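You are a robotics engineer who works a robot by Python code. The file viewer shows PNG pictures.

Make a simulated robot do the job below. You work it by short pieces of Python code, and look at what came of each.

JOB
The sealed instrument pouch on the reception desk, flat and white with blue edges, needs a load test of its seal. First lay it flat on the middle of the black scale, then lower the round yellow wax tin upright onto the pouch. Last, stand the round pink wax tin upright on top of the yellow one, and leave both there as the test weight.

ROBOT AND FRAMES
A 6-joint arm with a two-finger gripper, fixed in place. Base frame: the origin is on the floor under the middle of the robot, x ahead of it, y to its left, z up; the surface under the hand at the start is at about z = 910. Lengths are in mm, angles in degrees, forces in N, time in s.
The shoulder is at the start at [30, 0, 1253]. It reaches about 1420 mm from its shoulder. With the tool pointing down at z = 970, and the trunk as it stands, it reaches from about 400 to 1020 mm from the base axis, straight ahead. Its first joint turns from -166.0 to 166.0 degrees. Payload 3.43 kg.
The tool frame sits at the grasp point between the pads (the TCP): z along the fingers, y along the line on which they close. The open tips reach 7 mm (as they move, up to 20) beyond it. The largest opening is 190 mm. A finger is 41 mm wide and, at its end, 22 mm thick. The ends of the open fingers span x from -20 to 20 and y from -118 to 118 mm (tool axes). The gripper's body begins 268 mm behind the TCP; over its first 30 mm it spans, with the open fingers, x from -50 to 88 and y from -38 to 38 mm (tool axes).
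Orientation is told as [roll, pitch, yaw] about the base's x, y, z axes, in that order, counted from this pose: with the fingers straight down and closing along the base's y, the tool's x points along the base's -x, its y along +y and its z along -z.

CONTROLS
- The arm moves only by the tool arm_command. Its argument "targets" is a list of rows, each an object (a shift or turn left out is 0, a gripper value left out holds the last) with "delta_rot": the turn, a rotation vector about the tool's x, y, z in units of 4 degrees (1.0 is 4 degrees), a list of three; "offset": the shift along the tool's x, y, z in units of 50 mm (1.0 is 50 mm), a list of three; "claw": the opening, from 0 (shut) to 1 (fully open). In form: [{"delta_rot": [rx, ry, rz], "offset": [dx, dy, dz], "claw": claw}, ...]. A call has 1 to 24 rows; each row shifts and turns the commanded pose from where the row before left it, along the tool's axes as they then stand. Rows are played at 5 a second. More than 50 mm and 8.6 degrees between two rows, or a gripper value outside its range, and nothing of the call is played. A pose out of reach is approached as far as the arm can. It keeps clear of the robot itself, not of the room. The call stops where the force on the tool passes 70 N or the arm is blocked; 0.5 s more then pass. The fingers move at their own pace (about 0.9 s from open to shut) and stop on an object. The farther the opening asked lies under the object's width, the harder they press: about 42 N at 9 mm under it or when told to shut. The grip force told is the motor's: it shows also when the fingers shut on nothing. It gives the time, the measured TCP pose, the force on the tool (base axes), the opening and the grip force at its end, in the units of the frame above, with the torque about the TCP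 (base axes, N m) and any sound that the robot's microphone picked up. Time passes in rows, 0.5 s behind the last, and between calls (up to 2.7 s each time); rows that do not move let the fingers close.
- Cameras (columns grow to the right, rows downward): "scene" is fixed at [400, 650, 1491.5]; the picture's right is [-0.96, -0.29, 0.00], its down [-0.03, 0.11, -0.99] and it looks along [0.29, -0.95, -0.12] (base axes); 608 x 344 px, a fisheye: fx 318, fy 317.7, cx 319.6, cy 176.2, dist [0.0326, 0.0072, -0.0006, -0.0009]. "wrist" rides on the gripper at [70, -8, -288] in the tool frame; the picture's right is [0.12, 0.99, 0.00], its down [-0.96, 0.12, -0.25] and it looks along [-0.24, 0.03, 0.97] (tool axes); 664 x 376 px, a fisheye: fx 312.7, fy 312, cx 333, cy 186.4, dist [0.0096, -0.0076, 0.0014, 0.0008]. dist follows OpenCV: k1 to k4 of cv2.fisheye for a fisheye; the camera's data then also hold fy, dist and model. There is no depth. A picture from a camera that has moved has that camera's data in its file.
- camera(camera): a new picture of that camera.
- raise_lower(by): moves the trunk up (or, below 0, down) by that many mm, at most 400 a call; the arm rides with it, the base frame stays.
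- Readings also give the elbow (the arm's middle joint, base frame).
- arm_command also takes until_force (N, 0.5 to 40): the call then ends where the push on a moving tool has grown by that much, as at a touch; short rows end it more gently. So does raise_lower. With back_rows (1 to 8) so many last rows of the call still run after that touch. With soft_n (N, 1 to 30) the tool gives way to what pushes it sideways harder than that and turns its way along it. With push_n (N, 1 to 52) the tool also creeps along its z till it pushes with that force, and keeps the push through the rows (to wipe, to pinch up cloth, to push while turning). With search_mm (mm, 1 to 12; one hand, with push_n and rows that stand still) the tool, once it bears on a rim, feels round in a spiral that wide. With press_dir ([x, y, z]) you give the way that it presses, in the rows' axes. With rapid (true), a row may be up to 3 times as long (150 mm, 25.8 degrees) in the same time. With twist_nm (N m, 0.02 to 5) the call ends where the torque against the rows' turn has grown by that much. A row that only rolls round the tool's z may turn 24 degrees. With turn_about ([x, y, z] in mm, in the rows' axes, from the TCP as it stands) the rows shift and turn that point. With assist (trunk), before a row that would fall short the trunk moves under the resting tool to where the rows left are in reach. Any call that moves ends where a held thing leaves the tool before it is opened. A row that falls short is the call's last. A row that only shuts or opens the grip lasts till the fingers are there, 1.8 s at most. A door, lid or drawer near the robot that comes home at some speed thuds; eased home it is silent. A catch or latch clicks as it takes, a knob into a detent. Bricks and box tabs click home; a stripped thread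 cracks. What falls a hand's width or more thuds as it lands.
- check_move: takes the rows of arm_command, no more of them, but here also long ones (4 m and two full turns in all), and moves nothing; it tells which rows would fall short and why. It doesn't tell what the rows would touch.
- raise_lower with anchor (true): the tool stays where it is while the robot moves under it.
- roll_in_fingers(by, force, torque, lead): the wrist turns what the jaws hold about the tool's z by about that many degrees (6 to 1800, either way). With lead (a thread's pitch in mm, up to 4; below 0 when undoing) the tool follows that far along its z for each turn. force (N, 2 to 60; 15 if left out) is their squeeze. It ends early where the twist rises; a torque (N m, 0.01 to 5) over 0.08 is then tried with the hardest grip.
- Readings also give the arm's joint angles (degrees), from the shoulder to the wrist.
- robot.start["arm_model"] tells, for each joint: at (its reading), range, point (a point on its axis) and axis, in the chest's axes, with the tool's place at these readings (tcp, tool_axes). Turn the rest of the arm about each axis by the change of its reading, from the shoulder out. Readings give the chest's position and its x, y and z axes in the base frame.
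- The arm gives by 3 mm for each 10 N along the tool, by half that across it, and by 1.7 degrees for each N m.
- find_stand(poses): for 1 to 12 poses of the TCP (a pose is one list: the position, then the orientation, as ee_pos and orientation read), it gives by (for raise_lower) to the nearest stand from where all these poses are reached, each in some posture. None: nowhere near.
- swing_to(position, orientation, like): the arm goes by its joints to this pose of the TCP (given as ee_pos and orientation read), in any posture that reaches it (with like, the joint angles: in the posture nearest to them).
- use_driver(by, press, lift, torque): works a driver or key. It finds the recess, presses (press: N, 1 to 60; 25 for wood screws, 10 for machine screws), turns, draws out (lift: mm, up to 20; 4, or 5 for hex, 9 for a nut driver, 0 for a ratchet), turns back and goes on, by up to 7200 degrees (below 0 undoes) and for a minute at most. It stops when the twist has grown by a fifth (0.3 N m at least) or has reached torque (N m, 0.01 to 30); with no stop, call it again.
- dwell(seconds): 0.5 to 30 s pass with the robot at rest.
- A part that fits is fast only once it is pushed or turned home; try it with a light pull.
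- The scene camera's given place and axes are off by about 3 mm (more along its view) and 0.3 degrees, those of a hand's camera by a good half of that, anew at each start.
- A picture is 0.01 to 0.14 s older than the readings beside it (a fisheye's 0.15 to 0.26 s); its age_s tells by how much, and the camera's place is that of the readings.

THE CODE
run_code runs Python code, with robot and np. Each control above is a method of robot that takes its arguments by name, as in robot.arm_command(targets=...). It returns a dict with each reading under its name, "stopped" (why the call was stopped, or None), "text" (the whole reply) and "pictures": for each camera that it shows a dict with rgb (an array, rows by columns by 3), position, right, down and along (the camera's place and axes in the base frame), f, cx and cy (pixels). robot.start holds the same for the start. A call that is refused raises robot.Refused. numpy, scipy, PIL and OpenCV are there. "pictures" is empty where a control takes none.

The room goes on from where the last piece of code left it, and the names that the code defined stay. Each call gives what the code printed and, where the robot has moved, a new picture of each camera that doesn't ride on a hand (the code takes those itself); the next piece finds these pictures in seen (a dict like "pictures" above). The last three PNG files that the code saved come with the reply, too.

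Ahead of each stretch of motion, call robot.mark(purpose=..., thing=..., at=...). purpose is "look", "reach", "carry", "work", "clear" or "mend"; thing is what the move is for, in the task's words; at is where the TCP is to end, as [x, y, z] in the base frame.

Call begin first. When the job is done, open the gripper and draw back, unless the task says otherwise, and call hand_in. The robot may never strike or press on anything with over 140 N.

Request:
begin()

```text
The code runs in /workdir/runs/start0.
clock: 0.0
ee_pos: [669.2, -92.4, 1152.6]
orientation: [0.0, 0.0, 0.1]
ft_force: [-0.7, -0.4, -0.2]
ft_torque: [-0.01, -0.01, 0.0]
opening: 190.1
finger_force: 0.0
joint angles: [8.3, 22.4, 0.0, 100.1, 0.0, 57.5, -8.3]
elbow: [283.8, -35.4, 1763.3]
trunk travel left (down, up): [-230.0, 210.0]
chest position: [0.7, 1.2, 1251.0]
chest axes: [[1.0, -0.0002, -0.0008], [0.0002, 1.0, 0.0], [0.0008, 0.0, 1.0]]
at 0 s; pictures: scene
```

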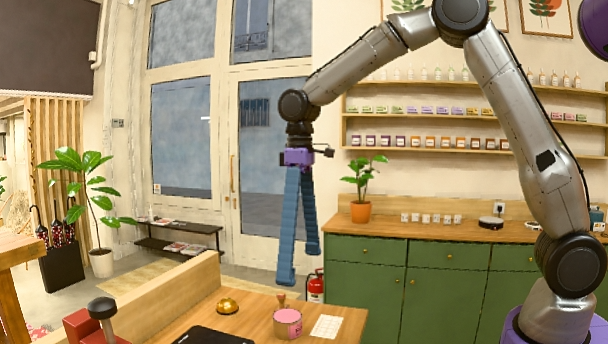

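```python
from PIL import Image
import cv2
print(robot.start.keys())
print(robot.start['arm_model'])
def snap(cam, name=None, scale=2):
    r = robot.camera(camera=cam)
    p = r['pictures'][cam]
    im = Image.fromarray(p['rgb'])
    im = im.resize((im.width*scale, im.height*scale), Image.LANCZOS)
    im.save(name or cam+'.png')
    return p
pw = snap('wrist'); ps = snap('scene')
print({k:v for k,v in pw.items() if k!='rgb'})
print({k:v for k,v in ps.items() if k!='rgb'})
```

```text
dict_keys(['stopped', 'text', 'clock', 'ee_pos', 'orientation', 'ft_force', 'ft_torque', 'opening', 'finger_force', 'joint angles', 'elbow', 'trunk travel left (down, up)', 'chest position', 'chest axes', 'pictures', 'arm_model'])
{'at': [8.3, 22.38, 0.0, 100.11, 0.0, 57.51, -8.3], 'range': [[-164.0, 164.0], [-84.0, 118.0], [0.0, 0.0], [2.0, 147.0], [-164.0, 164.0], [-115.0, 115.0], [-172.0, 172.0]], 'point': [[29.2, 0.0, -176.5], [29.0, 0.0, 1.5], [93.3, -9.4, 159.7], [284.6, -37.4, 511.6], [423.4, -57.6, 475.8], [667.5, -93.2, 318.9], [667.6, -93.2, 248.9]], 'axis': [[0.0008, 0.0, -1.0], [0.1444, 0.9895, 0.0001], [0.0, 0.0, 0.0], [0.1444, 0.9895, 0.0001], [0.835, -0.1218, -0.5365], [0.1444, 0.9895, 0.0], [0.0008, -0.0001, -1.0]], 'slides': [False, False, False, False, False, False, False], 'tcp': [667.9, -93.3, -96.1], 'tool_axes': [[-1.0, 0.0, -0.0008], [0.0, 1.0, -0.0001], [0.0008, -0.0001, -1.0]]}
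{'position': array([ 599.8, -101. , 1439. ]), 'right': array([-1.18e-01,  9.93e-01,  9.00e-04]), 'down': array([0.9623, 0.1141, 0.2467]), 'along': array([ 0.2449,  0.03  , -0.9691]), 'f': 312.7, 'cx': 333.0, 'cy': 186.4, 'fy': 312.0, 'dist': array([ 0.0096, -0.0076,  0.0014,  0.0008]), 'model': 'fisheye', 'age_s': 0.214}
{'position': array([ 400. ,  650. , 1491.5]), 'right': array([-0.9579, -0.2872,  0.    ]), 'down': array([-0.0344,  0.1147, -0.9928]), 'along': array([ 0.2851, -0.951 , -0.1198]), 'f': 318.0, 'cx': 319.6, 'cy': 176.2, 'fy': 317.7, 'dist': array([ 0.0326,  0.0072, -0.0006, -0.0009]), 'model': 'fisheye', 'age_s': 0.228}
at 0 s; pictures: wrist.png, scene.png
```

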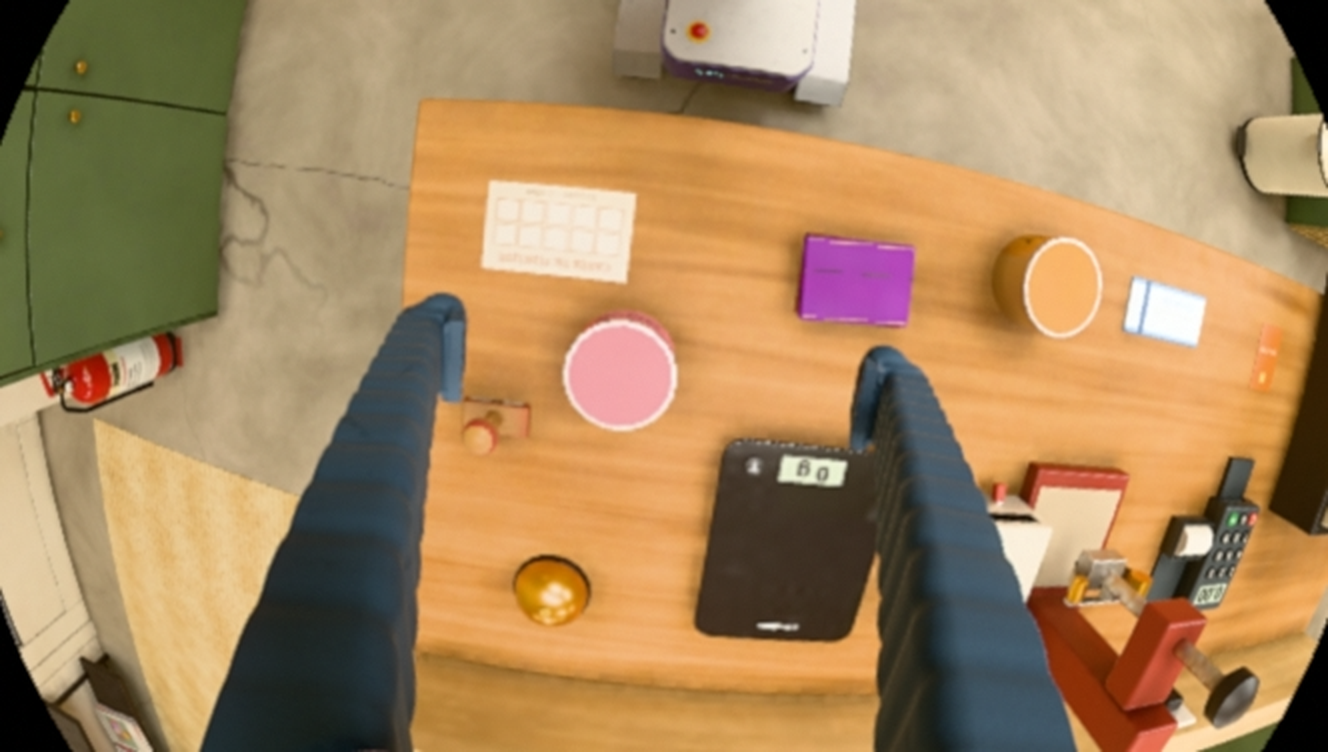

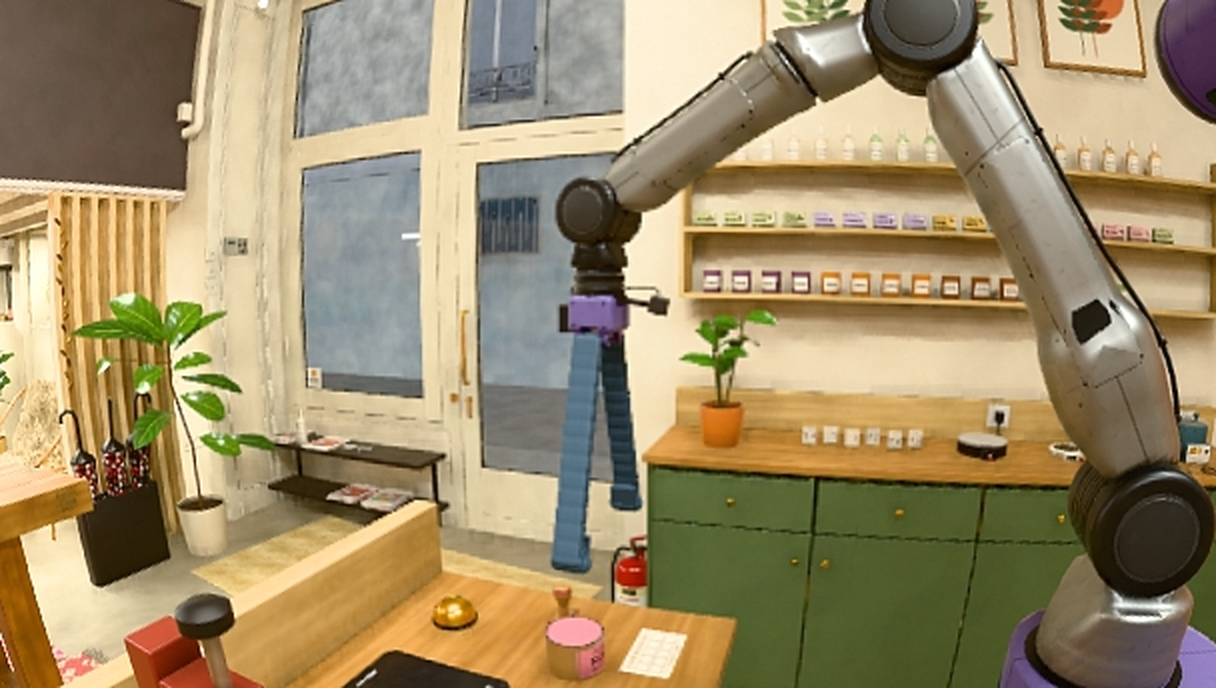

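```python
from scipy.spatial.transform import Rotation as Rot
def ray(p,u,v):
    K=np.array([[p['f'],0,p['cx']],[0,p['fy'],p['cy']],[0,0,1.]])
    x=(u-p['cx'])/p['f']; y=(v-p['cy'])/p['fy']
    td=np.hypot(x,y); k=p['dist']; th=td
    for i in range(20):
        th=td/(1+k[0]*th**2+k[1]*th**4+k[2]*th**6+k[3]*th**8)
    s=np.sin(th)/max(td,1e-9)
    d=x*s*np.array(p['right'])+y*s*np.array(p['down'])+np.cos(th)*np.array(p['along'])
    return d/np.linalg.norm(d)
def onz(p,u,v,z):
    d=ray(p,u,v); o=np.array(p['position'],float)
    return o+d*(z-o[2])/d[2]
def proj(p,P):
    P=np.atleast_2d(np.array(P,float))-np.array(p['position'])
    x=P@np.array(p['right']); y=P@np.array(p['down']); z=P@np.array(p['along'])
    r=np.hypot(x,y); th=np.arctan2(r,z); k=p['dist']
    td=th*(1+k[0]*th**2+k[1]*th**4+k[2]*th**6+k[3]*th**8)
    s=td/np.maximum(r,1e-9)
    return np.stack([p['cx']+p['f']*x*s,p['cy']+p['fy']*y*s],-1)
def tri(obs):
    A=np.zeros((3,3));b=np.zeros(3)
    for p,u,v in obs:
        d=ray(p,u,v);M=np.eye(3)-np.outer(d,d);A+=M;b+=M@np.array(p['position'])
    X=np.linalg.solve(A,b)
    return X,[np.round(proj(p,X)[0]-[u,v],2) for p,u,v in obs]
def ortho(p,x0,x1,y0,y1,z,res=0.5,name='ortho.png',grid=50):
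    xs=np.arange(x0,x1,res); ys=np.arange(y0,y1,res)
    X,Y=np.meshgrid(xs,ys,indexing='ij')
    uv=proj(p,np.stack([X.ravel(),Y.ravel(),np.full(X.size,z)],-1)).reshape(X.shape+(2,)).astype(np.float32)
    im=cv2.remap(p['rgb'],uv[...,0],uv[...,1],cv2.INTER_CUBIC)
    out=im.copy()
    if grid:
        for x in range(int(np.ceil(x0/grid)*grid),int(x1),grid):
            r=int((x-x0)/res); cv2.line(out,(0,r),(12,r),(0,0,0),1); cv2.putText(out,str(x),(14,r+4),0,0.4,(0,0,0),1)
            for y in range(int(np.ceil(y0/grid)*grid),int(y1),grid):
                c=int((y-y0)/res); cv2.drawMarker(out,(c,r),(0,200,0),cv2.MARKER_CROSS,6,1)
        for y in range(int(np.ceil(y0/grid)*grid),int(y1),grid):
            c=int((y-y0)/res); cv2.line(out,(c,0),(c,12),(0,0,0),1); cv2.putText(out,str(y),(c-10,24),0,0.4,(0,0,0),1)
    if name: Image.fromarray(out).save(name)
    return im
def crop(p,u0,u1,v0,v1,s=8,name='crop.png'):
    im=Image.fromarray(p['rgb'][v0:v1,u0:u1]); im=im.resize((im.width*s,im.height*s),Image.BICUBIC); im.save(name)
pw0=pw; ps0=ps
print('pink top',tri([(pw0,310,186.5),(ps0,287.5,316)]))
print('card corners',tri([(pw0,244,90),(ps0,343.5,317)]),tri([(pw0,317.7,96.3),(ps0,333.7,339.3)]))
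ortho(pw0,380,1100,-350,850,910,1.0,'o1.png')
crop(pw0,480,664,100,200,7,'c1.png')
crop(ps0,150,380,270,344,6,'c2.png')
```

```text
pink top (array([ 726.71643186, -120.89126518,  970.36092491]), [array([0.36, 2.63]), array([1.35, 0.34])])
card corners (array([ 585.44661777, -253.53943838,  914.47948312]), [array([0.38, 1.88]), array([ 1.01, -0.1 ])]) (array([ 585.69036706, -127.2688998 ,  910.89208254]), [array([0.37, 2.22]), array([ 1.29, -0.05])])
at 0 s; pictures: o1.png, c1.png, c2.png
```

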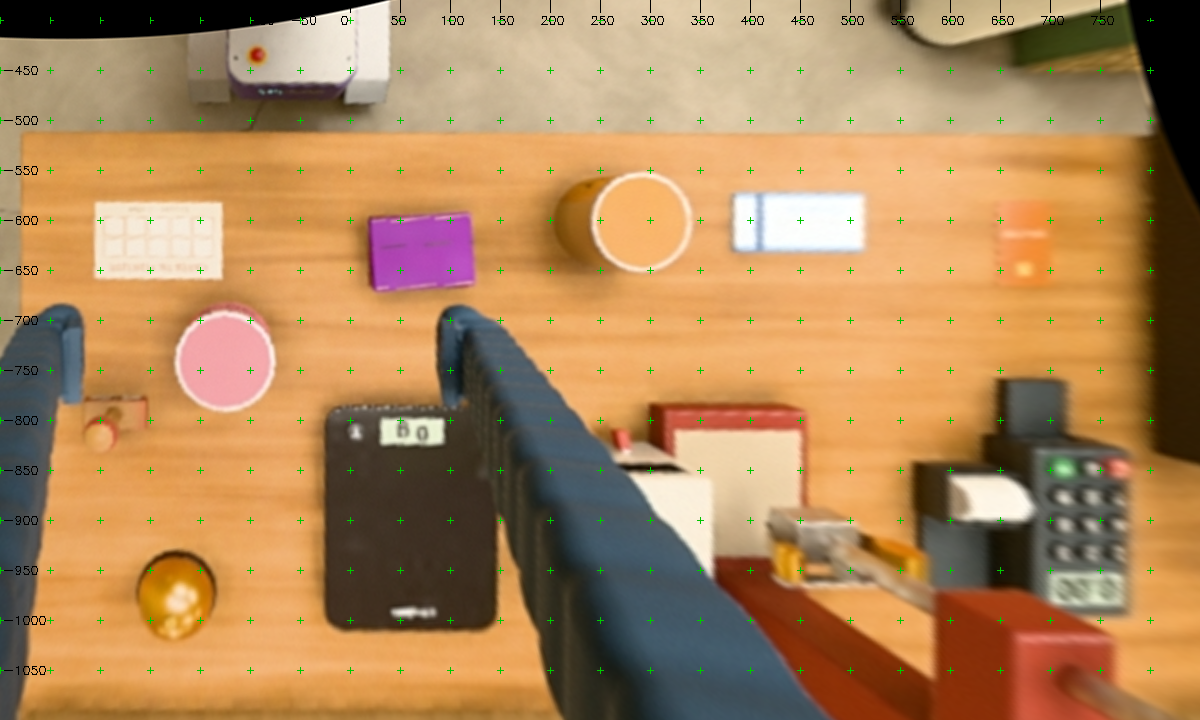

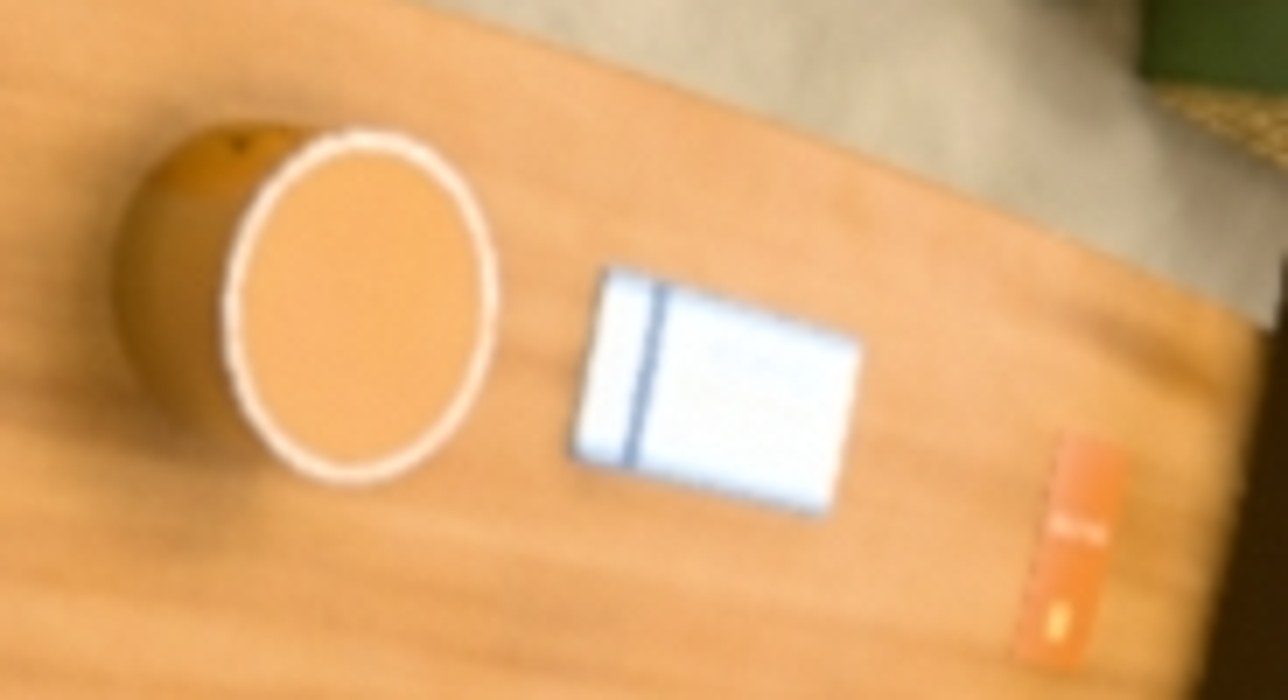

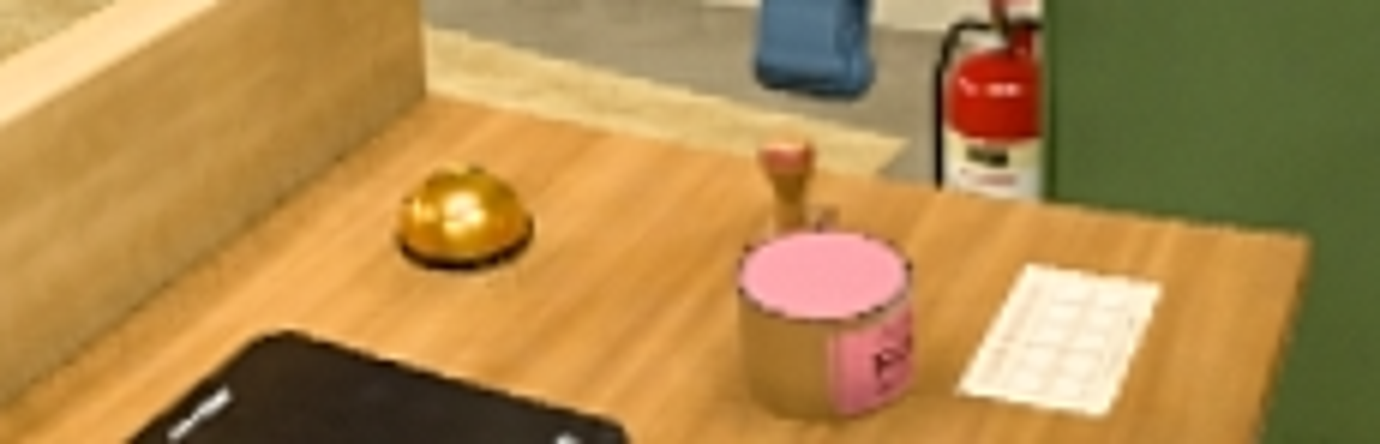

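```python
R0=np.diag([-1.,1,-1])
def Rof(o): return Rot.from_euler('xyz',o,degrees=True).as_matrix()@R0
state={'r':robot.start,'claw':1.0}
def show(r):
    print({k:r[k] for k in ['stopped','clock','ee_pos','orientation','ft_force','ft_torque','opening','finger_force','joint angles'] if k in r})
    ex=[k for k in r if k not in ['stopped','clock','ee_pos','orientation','ft_force','ft_torque','opening','finger_force','joint angles','text','pictures','elbow','trunk travel left (down, up)','chest position','chest axes']]
    for k in ex: print(k,r[k])
def rows_from(P0,Ra,Ps,Rs,claws):
    rows=[];P=np.array(P0,float);R=Ra
    for Pn,Rn,c in zip(Ps,Rs,claws):
        off=R.T@(Pn-P)/50; rv=np.degrees(Rot.from_matrix(R.T@Rn).as_rotvec())/4
        row={'offset':[float(a) for a in off],'delta_rot':[float(a) for a in rv]}
        if c is not None: row['claw']=float(c)
        rows.append(row);P=Pn;R=Rn
    return rows
def plan(way,ori,opening=None,vmax=42,wmax=7.5,blend=40,rot_span=(0,1),claw_span=(0,1),n=None,P0=None,O0=None):
    r=state['r']
    P0=np.array(r['ee_pos'] if P0 is None else P0,float);Ra=Rof(r['orientation'] if O0 is None else O0);Rb=Rof(ori)
    pts=[P0]+[np.array(w,float) for w in way]
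    path=[pts[0]]
    for i in range(1,len(pts)-1):
        a,b,c=pts[i-1],pts[i],pts[i+1]
        la=np.linalg.norm(b-a);lc=np.linalg.norm(c-b)
        da=min(blend,la*(0.7 if i==1 else 0.5));dc=min(blend,lc*(0.7 if i==len(pts)-2 else 0.5))
        s=b+(a-b)/la*da;e=b+(c-b)/lc*dc
        for t in np.linspace(0,1,15): path.append((1-t)**2*s+2*t*(1-t)*b+t*t*e)
    path.append(pts[-1]);path=np.array(path)
    L=np.r_[0,np.cumsum(np.linalg.norm(np.diff(path,axis=0),axis=1))]
    rv=Rot.from_matrix(Ra.T@Rb).as_rotvec()
    for N in ([n] if n else range(2,25)):
        w=np.array([min(1,(i+0.7)/3,(N-i-0.3)/3) for i in range(N)]);s=np.cumsum(w)/w.sum()
        sr=np.clip((s-rot_span[0])/(rot_span[1]-rot_span[0]),0,1)
        if np.diff(np.r_[0,s]).max()*L[-1]<=vmax and np.diff(np.r_[0,sr]).max()*np.degrees(np.linalg.norm(rv))<=wmax: break
    Ps=np.stack([np.interp(s*L[-1],L,path[:,k]) for k in range(3)],-1)
    Rs=[Ra@Rot.from_rotvec(rv*t).as_matrix() for t in sr]
    if opening is None: cl=[None]*N
    else:
        c0=state['claw'];sc=np.clip((s-claw_span[0])/(claw_span[1]-claw_span[0]),0,1)
        cl=list(c0+(opening/190-c0)*sc)
    return rows_from(P0,Ra,Ps,Rs,cl)
def run(rows,**kw):
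    r=robot.arm_command(targets=rows,**kw);state['r']=r
    for w in rows:
        if 'claw' in w: state['claw']=w['claw']
    show(r);return r
print(robot.find_stand(poses=[[602,448,930,0,0,90],[890,58,950,0,0,90],[890,58,1150,0,0,0],[600,250,950,0,0,45],[727,-121,950,0,0,0]])['text'])
rows=plan([[602,380,1110],[602,446,1040]],[0,0,90],opening=95,blend=80,rot_span=(0,0.95))
print(len(rows),robot.check_move(targets=rows)['text'])
```

```text
by: 100.0
17 every row is in reach
at 0 s; pictures: scene
```

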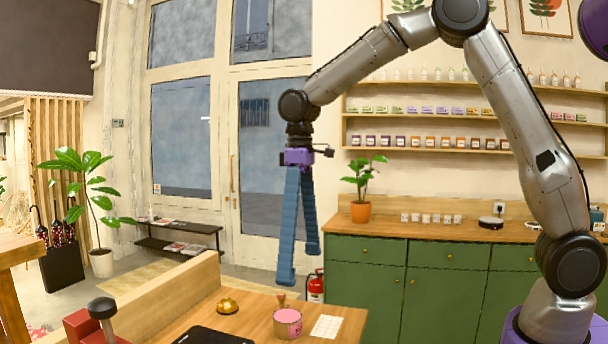

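```python
for ps_ in [[602,448,930,0,0,90],[890,58,950,0,0,90],[890,58,1150,0,0,0],[890,58,1110,0,0,0],[890,58,1060,0,0,0],[600,250,950,0,0,45],[727,-121,950,0,0,0]]:
    print(ps_,robot.find_stand(poses=[ps_])['text'], '|',robot.check_move(targets=plan([ps_[:3]],ps_[3:]))['text'])
```

```text
[602, 448, 930, 0, 0, 90] by: 0.0 | every row is in reach
[890, 58, 950, 0, 0, 90] by: 0.0 | every row is in reach
[890, 58, 1150, 0, 0, 0] by: 200.0 | every row is in reach
[890, 58, 1110, 0, 0, 0] by: 200.0 | every row is in reach
[890, 58, 1060, 0, 0, 0] by: 100.0 | every row is in reach
[600, 250, 950, 0, 0, 45] by: 0.0 | every row is in reach
[727, -121, 950, 0, 0, 0] by: 0.0 | every row is in reach
at 0 s; pictures: scene
```

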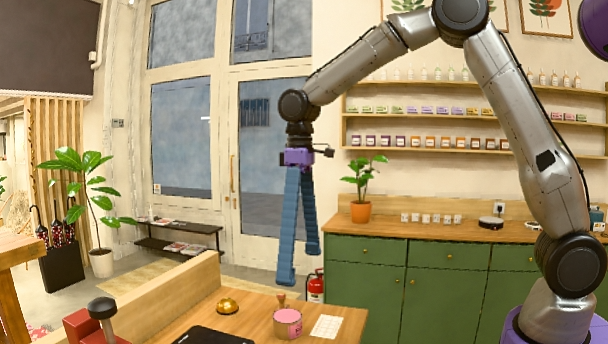

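```python
robot.mark(purpose='reach',thing='sealed instrument pouch',at=[602,446,931])
rows=plan([[602,400,1100],[602,446,1010]],[0,0,90],opening=95,blend=80,rot_span=(0,0.92))
r=run(rows)
pw1=snap('wrist')
print({k:v for k,v in pw1.items() if k!='rgb'})
ortho(pw1,500,720,180,720,910,0.4,'o1.png')
```

```text
{'stopped': None, 'clock': 4.8, 'ee_pos': [603.0, 444.2, 1011.1], 'orientation': [0.3, 0.3, 90.1], 'ft_force': [-0.2, 0.4, 0.3], 'ft_torque': [0.01, -0.02, 0.02], 'opening': 93.7, 'finger_force': 0.0, 'joint angles': [-38.0, 36.7, 0.0, 95.4, -0.2, 48.2, -52.0]}
joints allow a turn about the tool's z of [220.0, -120.0]
{'position': array([ 611.6,  375.5, 1299.7]), 'right': array([-0.9927, -0.1201,  0.0046]), 'down': array([-0.1154,  0.9634,  0.242 ]), 'along': array([-0.0334,  0.2397, -0.9703]), 'f': 312.7, 'cx': 333.0, 'cy': 186.4, 'fy': 312.0, 'dist': array([ 0.0096, -0.0076,  0.0014,  0.0008]), 'model': 'fisheye', 'age_s': 0.233}
at 5 s; pictures: scene, wrist.png, o1.png
```

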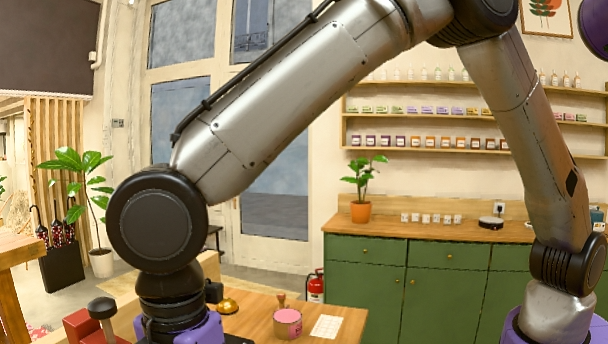

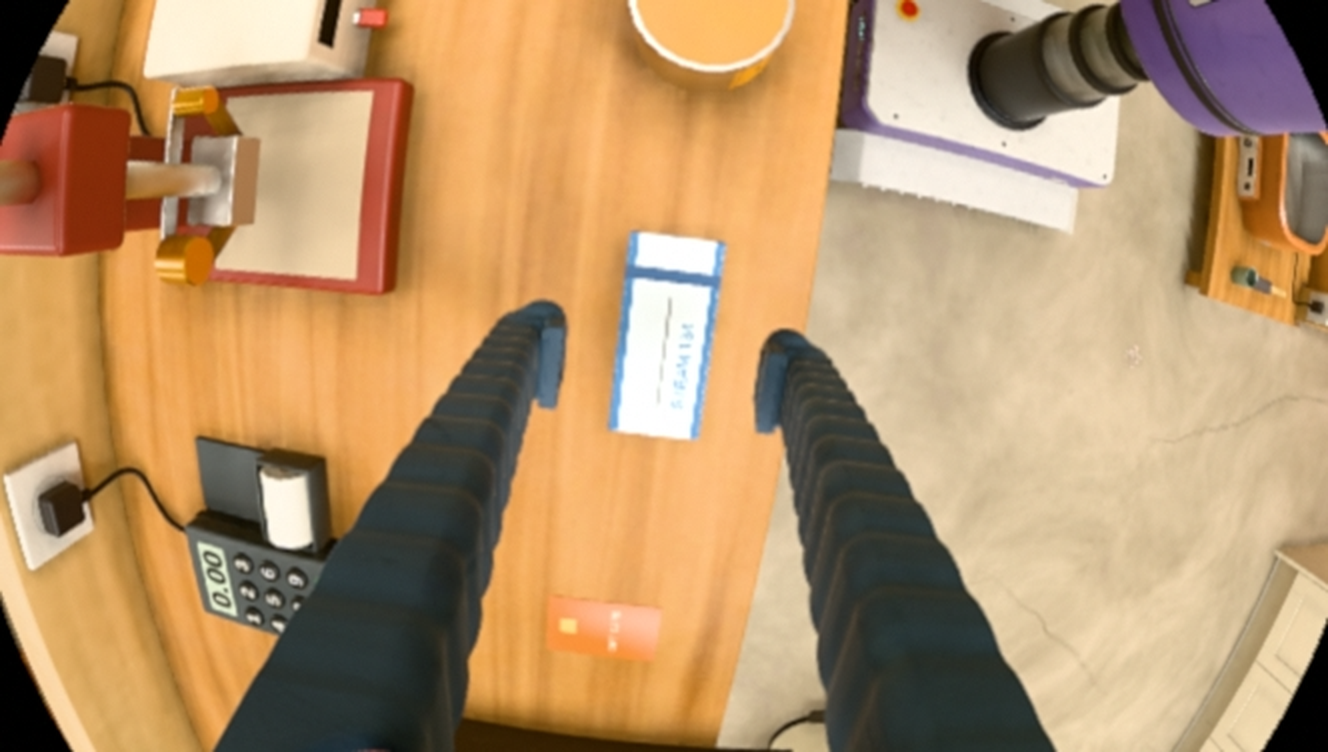

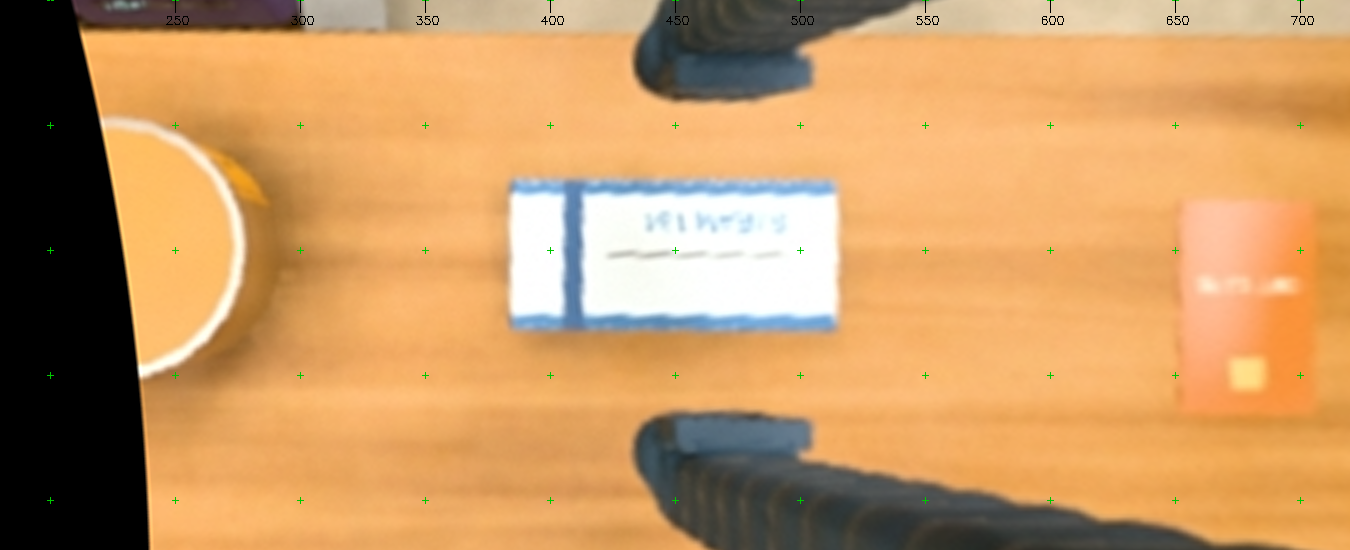

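```python
a=ortho(pw0,550,680,360,720,910,0.3,'oa.png');b=ortho(pw1,550,680,360,720,910,0.3,'ob.png')
Image.fromarray(np.vstack([np.array(Image.open('oa.png')),np.array(Image.open('ob.png'))])).save('o1.png')
crop(pw1,240,420,105,230,7,'c1.png')
def prof(p,z,fixed,rng,axis,ch=2,w=10):
    t=np.arange(rng[0],rng[1],0.25);out=[]
    for f in np.linspace(fixed-w,fixed+w,21):
        P=np.zeros((len(t),3));P[:,2]=z;P[:,axis]=t;P[:,1-axis]=f
        uv=proj(p,P).astype(np.float32)
        out.append(cv2.remap(p['rgb'].astype(np.float32),uv[None,:,0],uv[None,:,1],cv2.INTER_LINEAR)[0])
    return t,np.mean(out,0)
for p in (pw0,pw1):
    for rng in [(370,396),(504,526)]:
        t,c=prof(p,910,602,rng,1)
        print([(float(tt),tuple(int(x) for x in cc)) for tt,cc in zip(t[::6],c[::6])])
```

```text
[(370.0, (233, 171, 110)), (371.5, (231, 169, 109)), (373.0, (228, 167, 108)), (374.5, (224, 166, 109)), (376.0, (219, 164, 110)), (377.5, (211, 161, 112)), (379.0, (202, 159, 117)), (380.5, (197, 162, 127)), (382.0, (200, 174, 147)), (383.5, (214, 197, 177)), (385.0, (232, 221, 208)), (386.5, (244, 238, 230)), (388.0, (250, 248, 243)), (389.5, (252, 252, 249)), (391.0, (252, 252, 251)), (392.5, (251, 252, 251)), (394.0, (251, 252, 251)), (395.5, (250, 253, 252))]
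[(504.0, (254, 254, 251)), (505.5, (254, 253, 250)), (507.0, (254, 252, 247)), (508.5, (254, 249, 241)), (510.0, (254, 244, 232)), (511.5, (252, 235, 218)), (513.0, (248, 224, 201)), (514.5, (243, 211, 182)), (516.0, (239, 200, 165)), (517.5, (236, 192, 151)), (519.0, (236, 187, 141)), (520.5, (237, 184, 135)), (522.0, (239, 183, 131)), (523.5, (240, 183, 128)), (525.0, (241, 182, 126))]
[(370.0, (242, 174, 104)), (371.5, (241, 173, 103)), (373.0, (240, 173, 103)), (374.5, (238, 172, 102)), (376.0, (234, 169, 101)), (377.5, (230, 165, 99)), (379.0, (226, 163, 98)), (380.5, (220, 161, 100)), (382.0, (213, 163, 113)), (383.5, (222, 191, 158)), (385.0, (249, 238, 224)), (386.5, (254, 254, 251)), (388.0, (254, 254, 254)), (389.5, (254, 254, 254)), (391.0, (254, 254, 254)), (392.5, (254, 254, 254)), (394.0, (254, 254, 254)), (395.5, (254, 254, 254))]
[(504.0, (254, 254, 254)), (505.5, (254, 254, 254)), (507.0, (254, 254, 254)), (508.5, (254, 254, 254)), (510.0, (254, 254, 254)), (511.5, (255, 254, 252)), (513.0, (254, 250, 240)), (514.5, (249, 225, 199)), (516.0, (234, 189, 145)), (517.5, (230, 173, 114)), (519.0, (234, 172, 106)), (520.5, (238, 174, 106)), (522.0, (239, 174, 106)), (523.5, (239, 174, 106)), (525.0, (240, 175, 105))]
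at 5 s; pictures: ob.png, o1.png, c1.png
```

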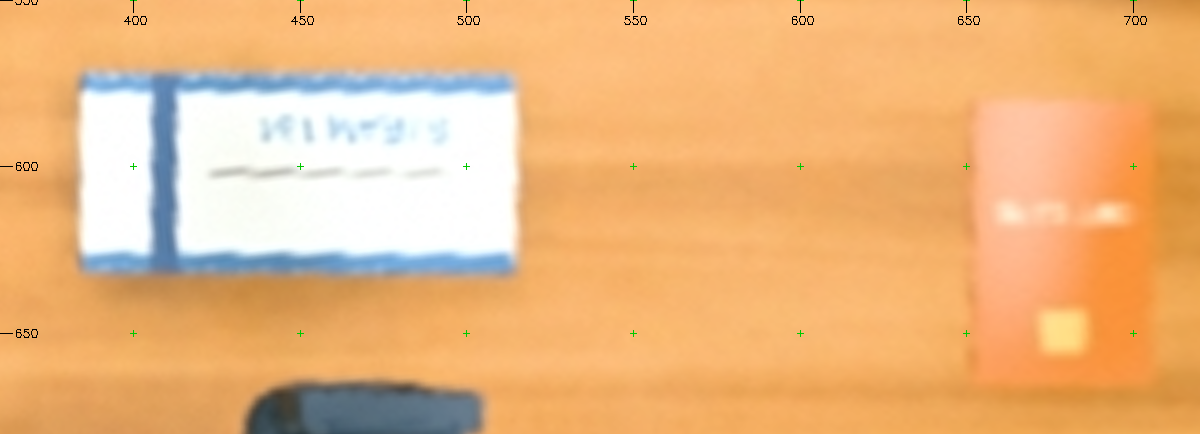

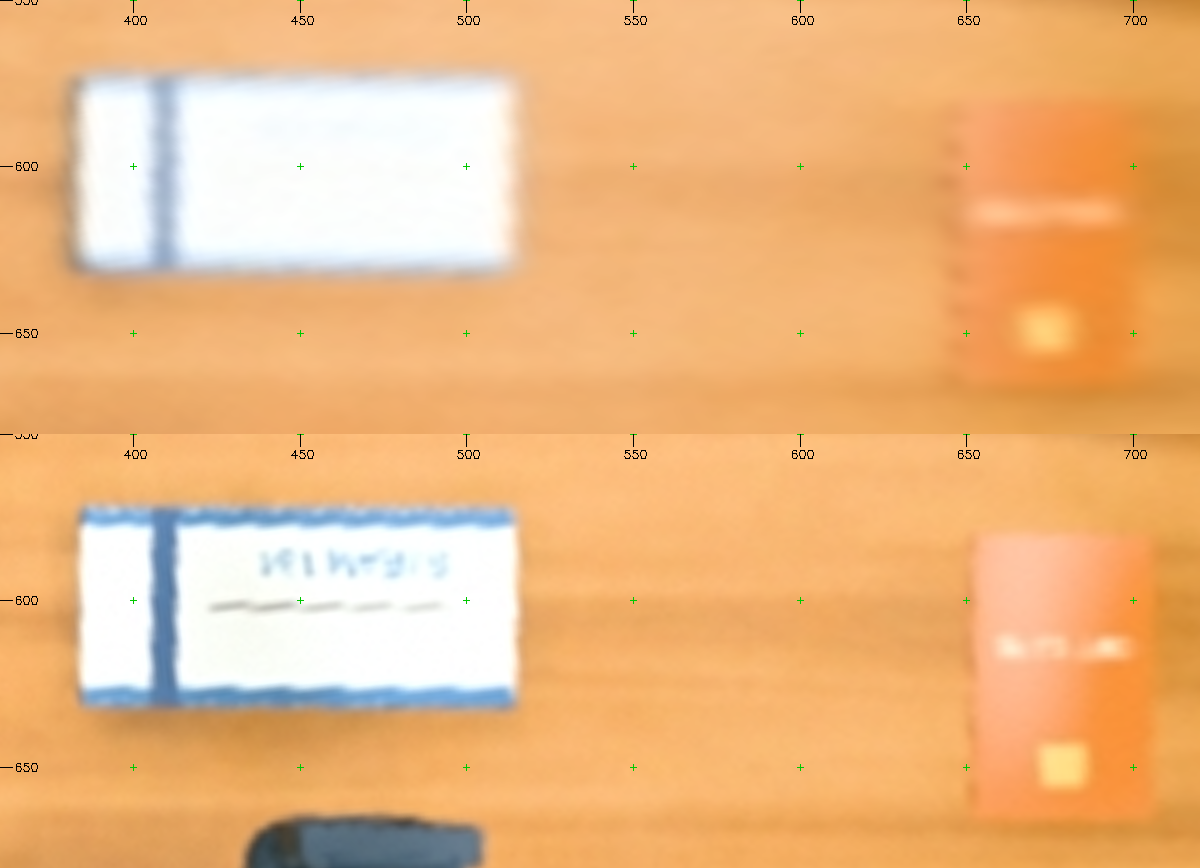

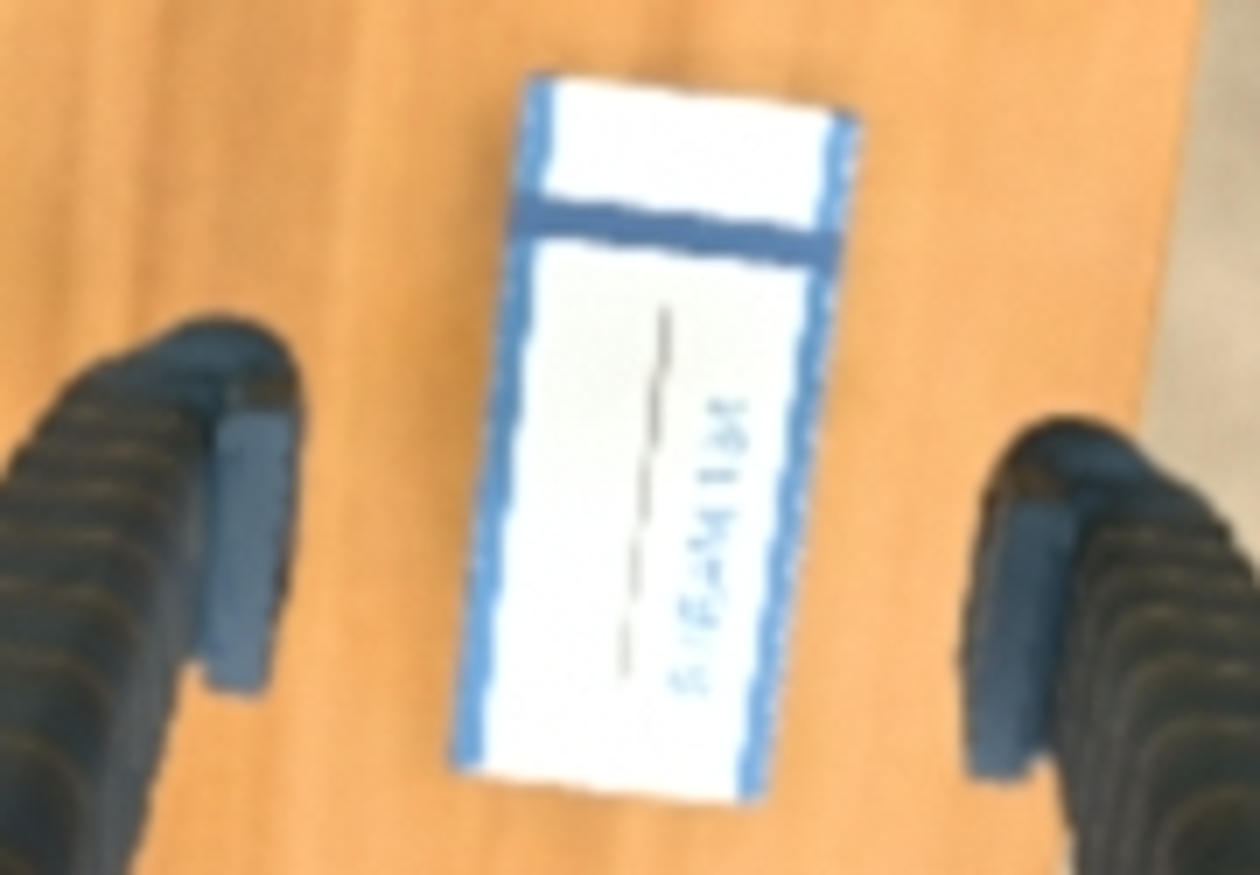

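```python
robot.mark(purpose='reach',thing='sealed instrument pouch',at=[600.5,449,928])
r=run(plan([[600.5,449,941]],[0,0,90],opening=76,vmax=25))
pw2=snap('wrist')
crop(pw2,240,420,105,260,6,'c1.png')
ortho(pw2,540,680,360,720,910,0.3,'o1.png')
```

```text
{'stopped': None, 'clock': 6.1, 'ee_pos': [600.0, 451.1, 941.3], 'orientation': [-0.2, -0.1, 89.7], 'ft_force': [-0.1, 0.4, 0.3], 'ft_torque': [0.01, 0.0, -0.01], 'opening': 75.7, 'finger_force': 0.0, 'joint angles': [-38.4, 41.0, 0.0, 98.0, -0.1, 40.7, -51.2]}
joints allow a turn about the tool's z of [220.0, -120.0]
at 6 s; pictures: scene, wrist.png, c1.png, o1.png
```

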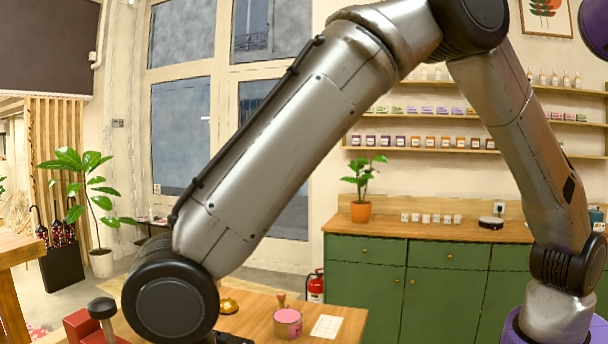

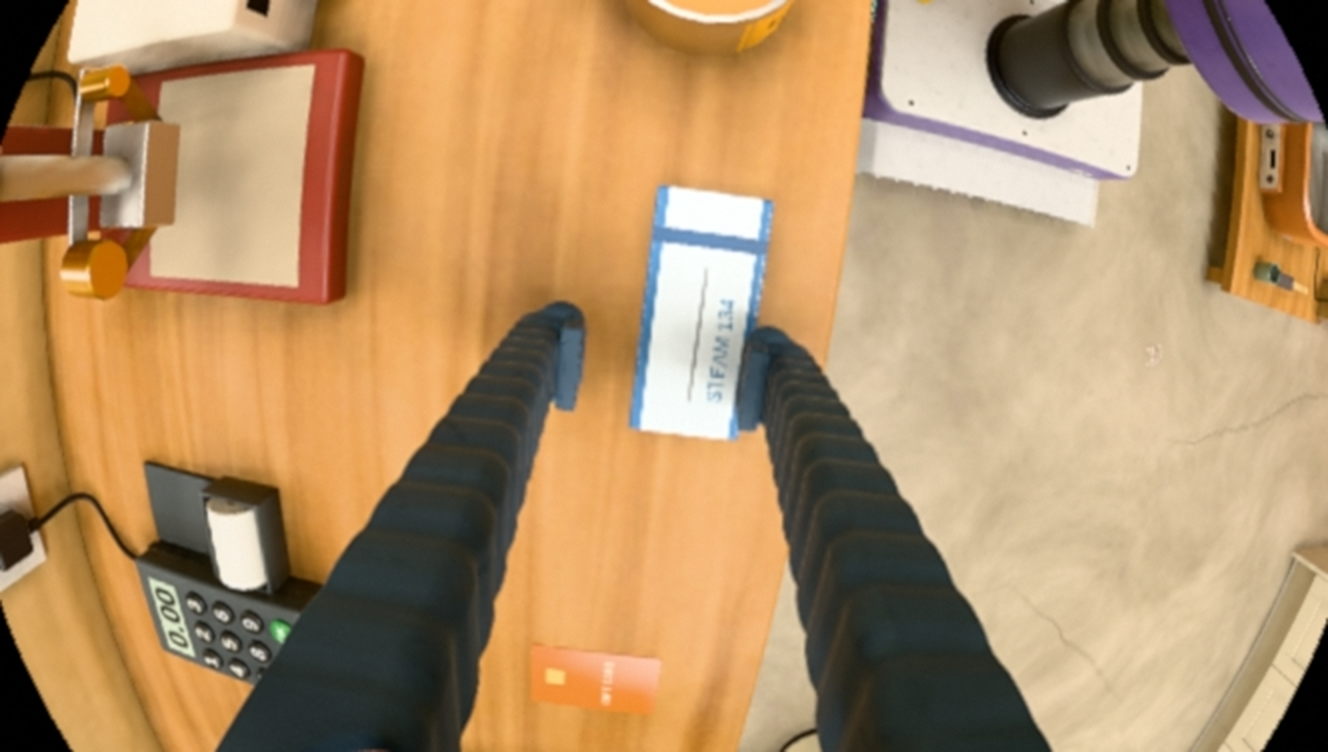

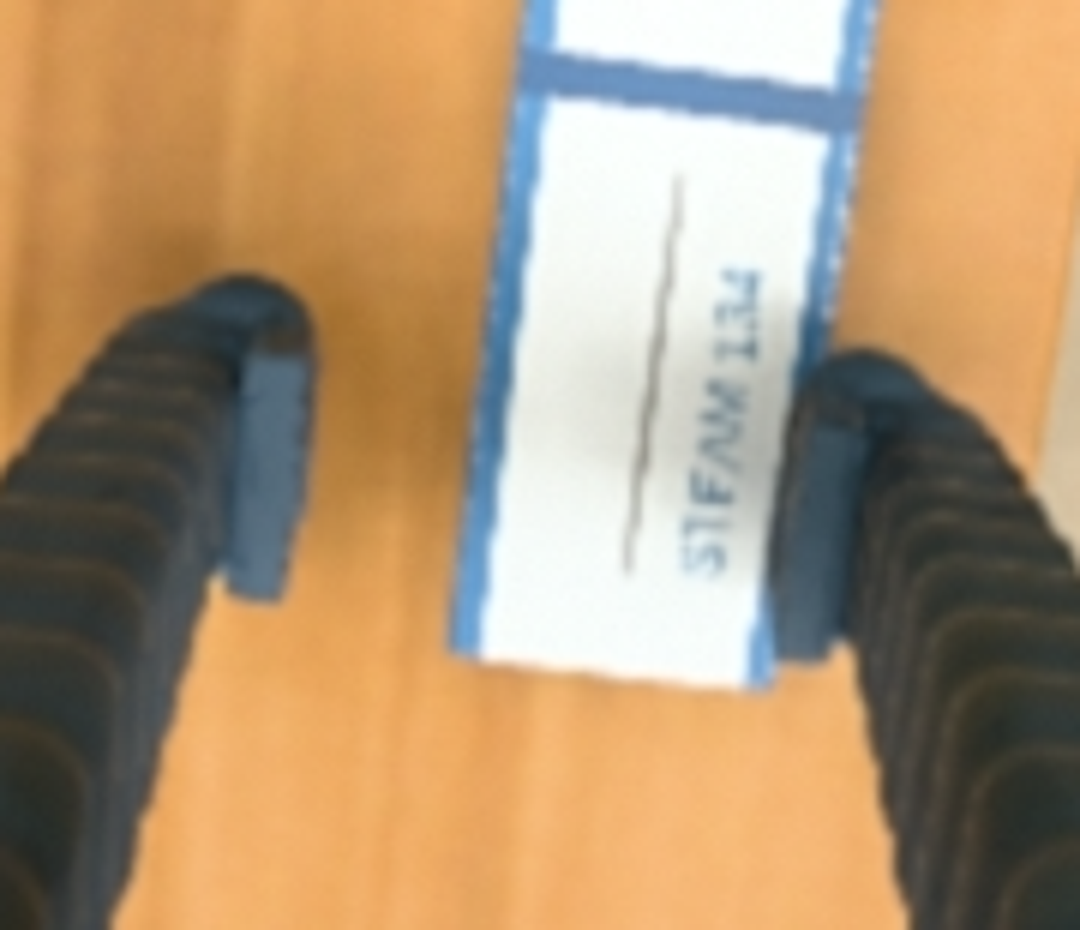

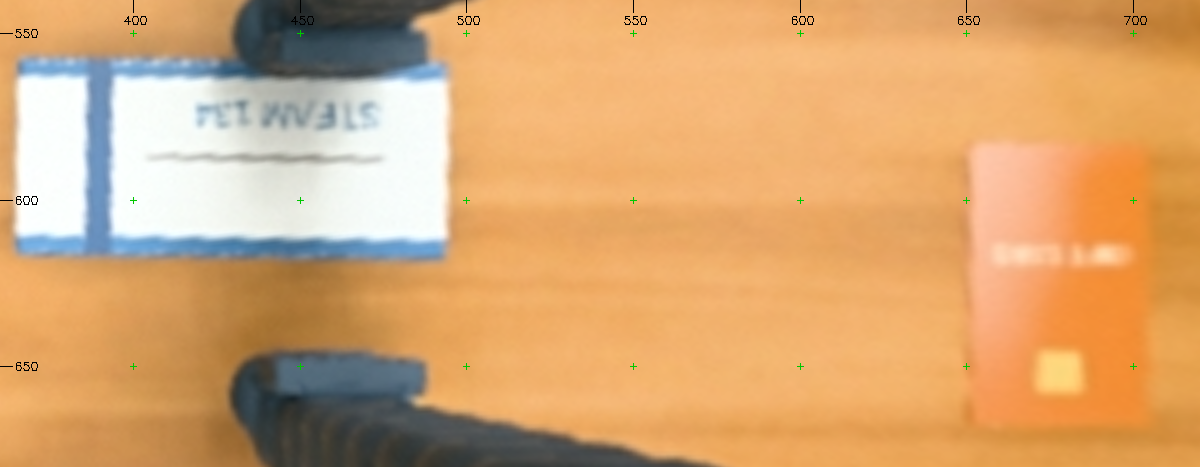

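```python
pw3=snap('wrist')
ortho(pw3,520,680,240,720,910,0.35,'o1.png')
def pouch_fit(p,z,x0,x1,y0,y1,res=0.25):
    im=ortho(p,x0,x1,y0,y1,z,res,None).astype(int)
    m=((im[...,2]>165)).astype(np.uint8)
    m=cv2.morphologyEx(m,cv2.MORPH_CLOSE,np.ones((35,35),np.uint8))
    n,lab,st,ce=cv2.connectedComponentsWithStats(m)
    k=1+np.argmax(st[1:,4]);pts=np.argwhere(lab==k).astype(np.float32)*res+np.array([x0,y0],np.float32)
    return cv2.minAreaRect(pts)
for p in (pw0,pw1,pw2,pw3): print(pouch_fit(p,910,535,660,350,540))
```

```text
((601.2940673828125, 449.3882751464844), (133.5441436767578, 62.64181900024414), 89.37040710449219)
((601.3491821289062, 449.4741516113281), (132.56748962402344, 60.84249496459961), 89.74132537841797)
((587.2530517578125, 429.66070556640625), (130.39044189453125, 59.30228042602539), 89.39308166503906)
((587.1400756835938, 429.6559143066406), (130.46258544921875, 59.307247161865234), 89.50924682617188)
at 6 s; pictures: wrist.png, o1.png
```

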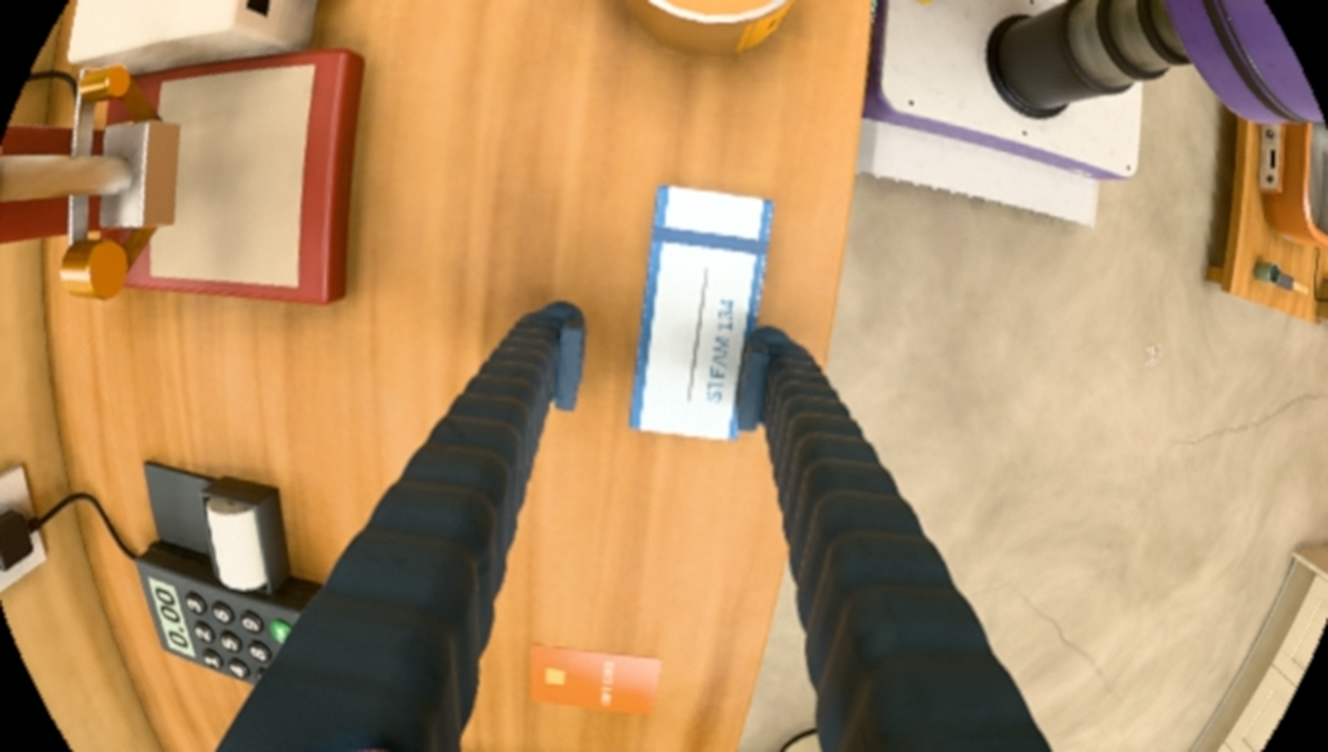

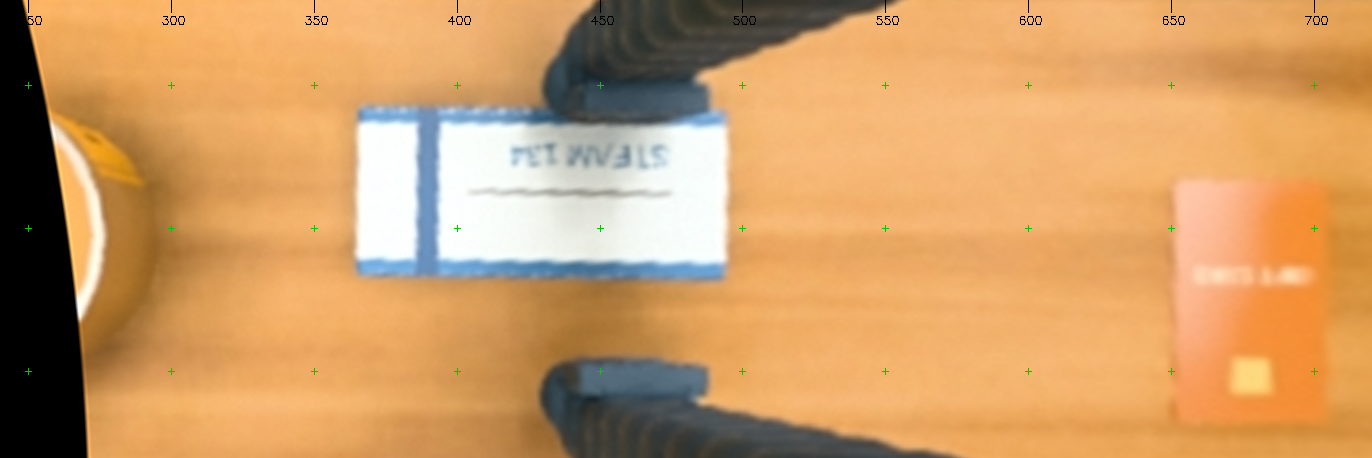

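```python
def Rc(p): return np.stack([p['right'],p['down'],p['along']],1)
Rct=R0.T@Rc(pw0); print(Rct.T)
def campose(p):
    R=Rot.from_matrix(Rc(p)@Rct.T).as_matrix()
    return np.array(p['position'])-R@np.array([70,-8,-288.]), Rot.from_matrix(R@R0.T).as_euler('xyz',degrees=True)
for p in (pw0,pw1,pw2,pw3): print(p['position'],[np.round(a,2) for a in campose(p)])
rr=robot.camera(camera='wrist'); print(rr['text'])
print(state['r']['text'])
P,O=campose(pw3);R=Rof(O)
im=np.array(Image.fromarray(pw3['rgb']).resize((664*6,376*6),Image.BICUBIC))
for s in (-1,1):
    pts=[P+R@np.array([20*np.cos(a),s*75.7/2,20*np.sin(a)]) for a in np.linspace(0,2*np.pi,40)]
    for u,v in proj(pw3,pts): cv2.circle(im,(int(u*6+2.5),int(v*6+2.5)),2,(255,0,0),-1)
u,v=proj(pw3,P)[0];cv2.circle(im,(int(u*6+2.5),int(v*6+2.5)),4,(255,0,0),-1);print(u,v)
Image.fromarray(im[80*6:240*6,240*6:420*6]).save('c1.png')
```

```text
[[ 1.180e-01  9.930e-01 -9.000e-04]
 [-9.623e-01  1.141e-01 -2.467e-01]
 [-2.449e-01  3.000e-02  9.691e-01]]
[ 599.8 -101.  1439. ] [array([ 669.8,  -93. , 1151. ]), array([-0.,  0., -0.])]
[ 611.6  375.5 1299.7] [array([ 602.58,  443.96, 1011.36]), array([ 0.17,  0.3 , 90.12])]
[ 608.3  379.9 1227.8] [array([602.46, 450.74, 939.95]), array([-0.35, -0.16, 89.68])]
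[ 608.3  379.9 1227.8] [array([602.46, 450.74, 939.95]), array([-0.35, -0.16, 89.68])]
taken
clock: 6.1
ee_pos: [600.0, 451.1, 941.3]
orientation: [-0.2, -0.1, 89.7]
ft_force: [-0.1, 0.4, 0.3]
ft_torque: [0.01, 0.0, -0.01]
opening: 75.7
finger_force: 0.0
joint angles: [-38.4, 41.0, 0.0, 98.0, -0.1, 40.7, -51.2]
elbow: [350.6, 250.5, 1651.9]
joints allow a turn about the tool's z of: [220.0, -120.0]
trunk travel left (down, up): [-230.0, 210.0]
chest position: [0.8, 1.3, 1251.0]
chest axes: [[1.0, -0.0001, -0.0008], [0.0001, 1.0, -0.0001], [0.0008, 0.0001, 1.0]]
332.3968035764211 183.476105790907
at 6 s; pictures: c1.png
```

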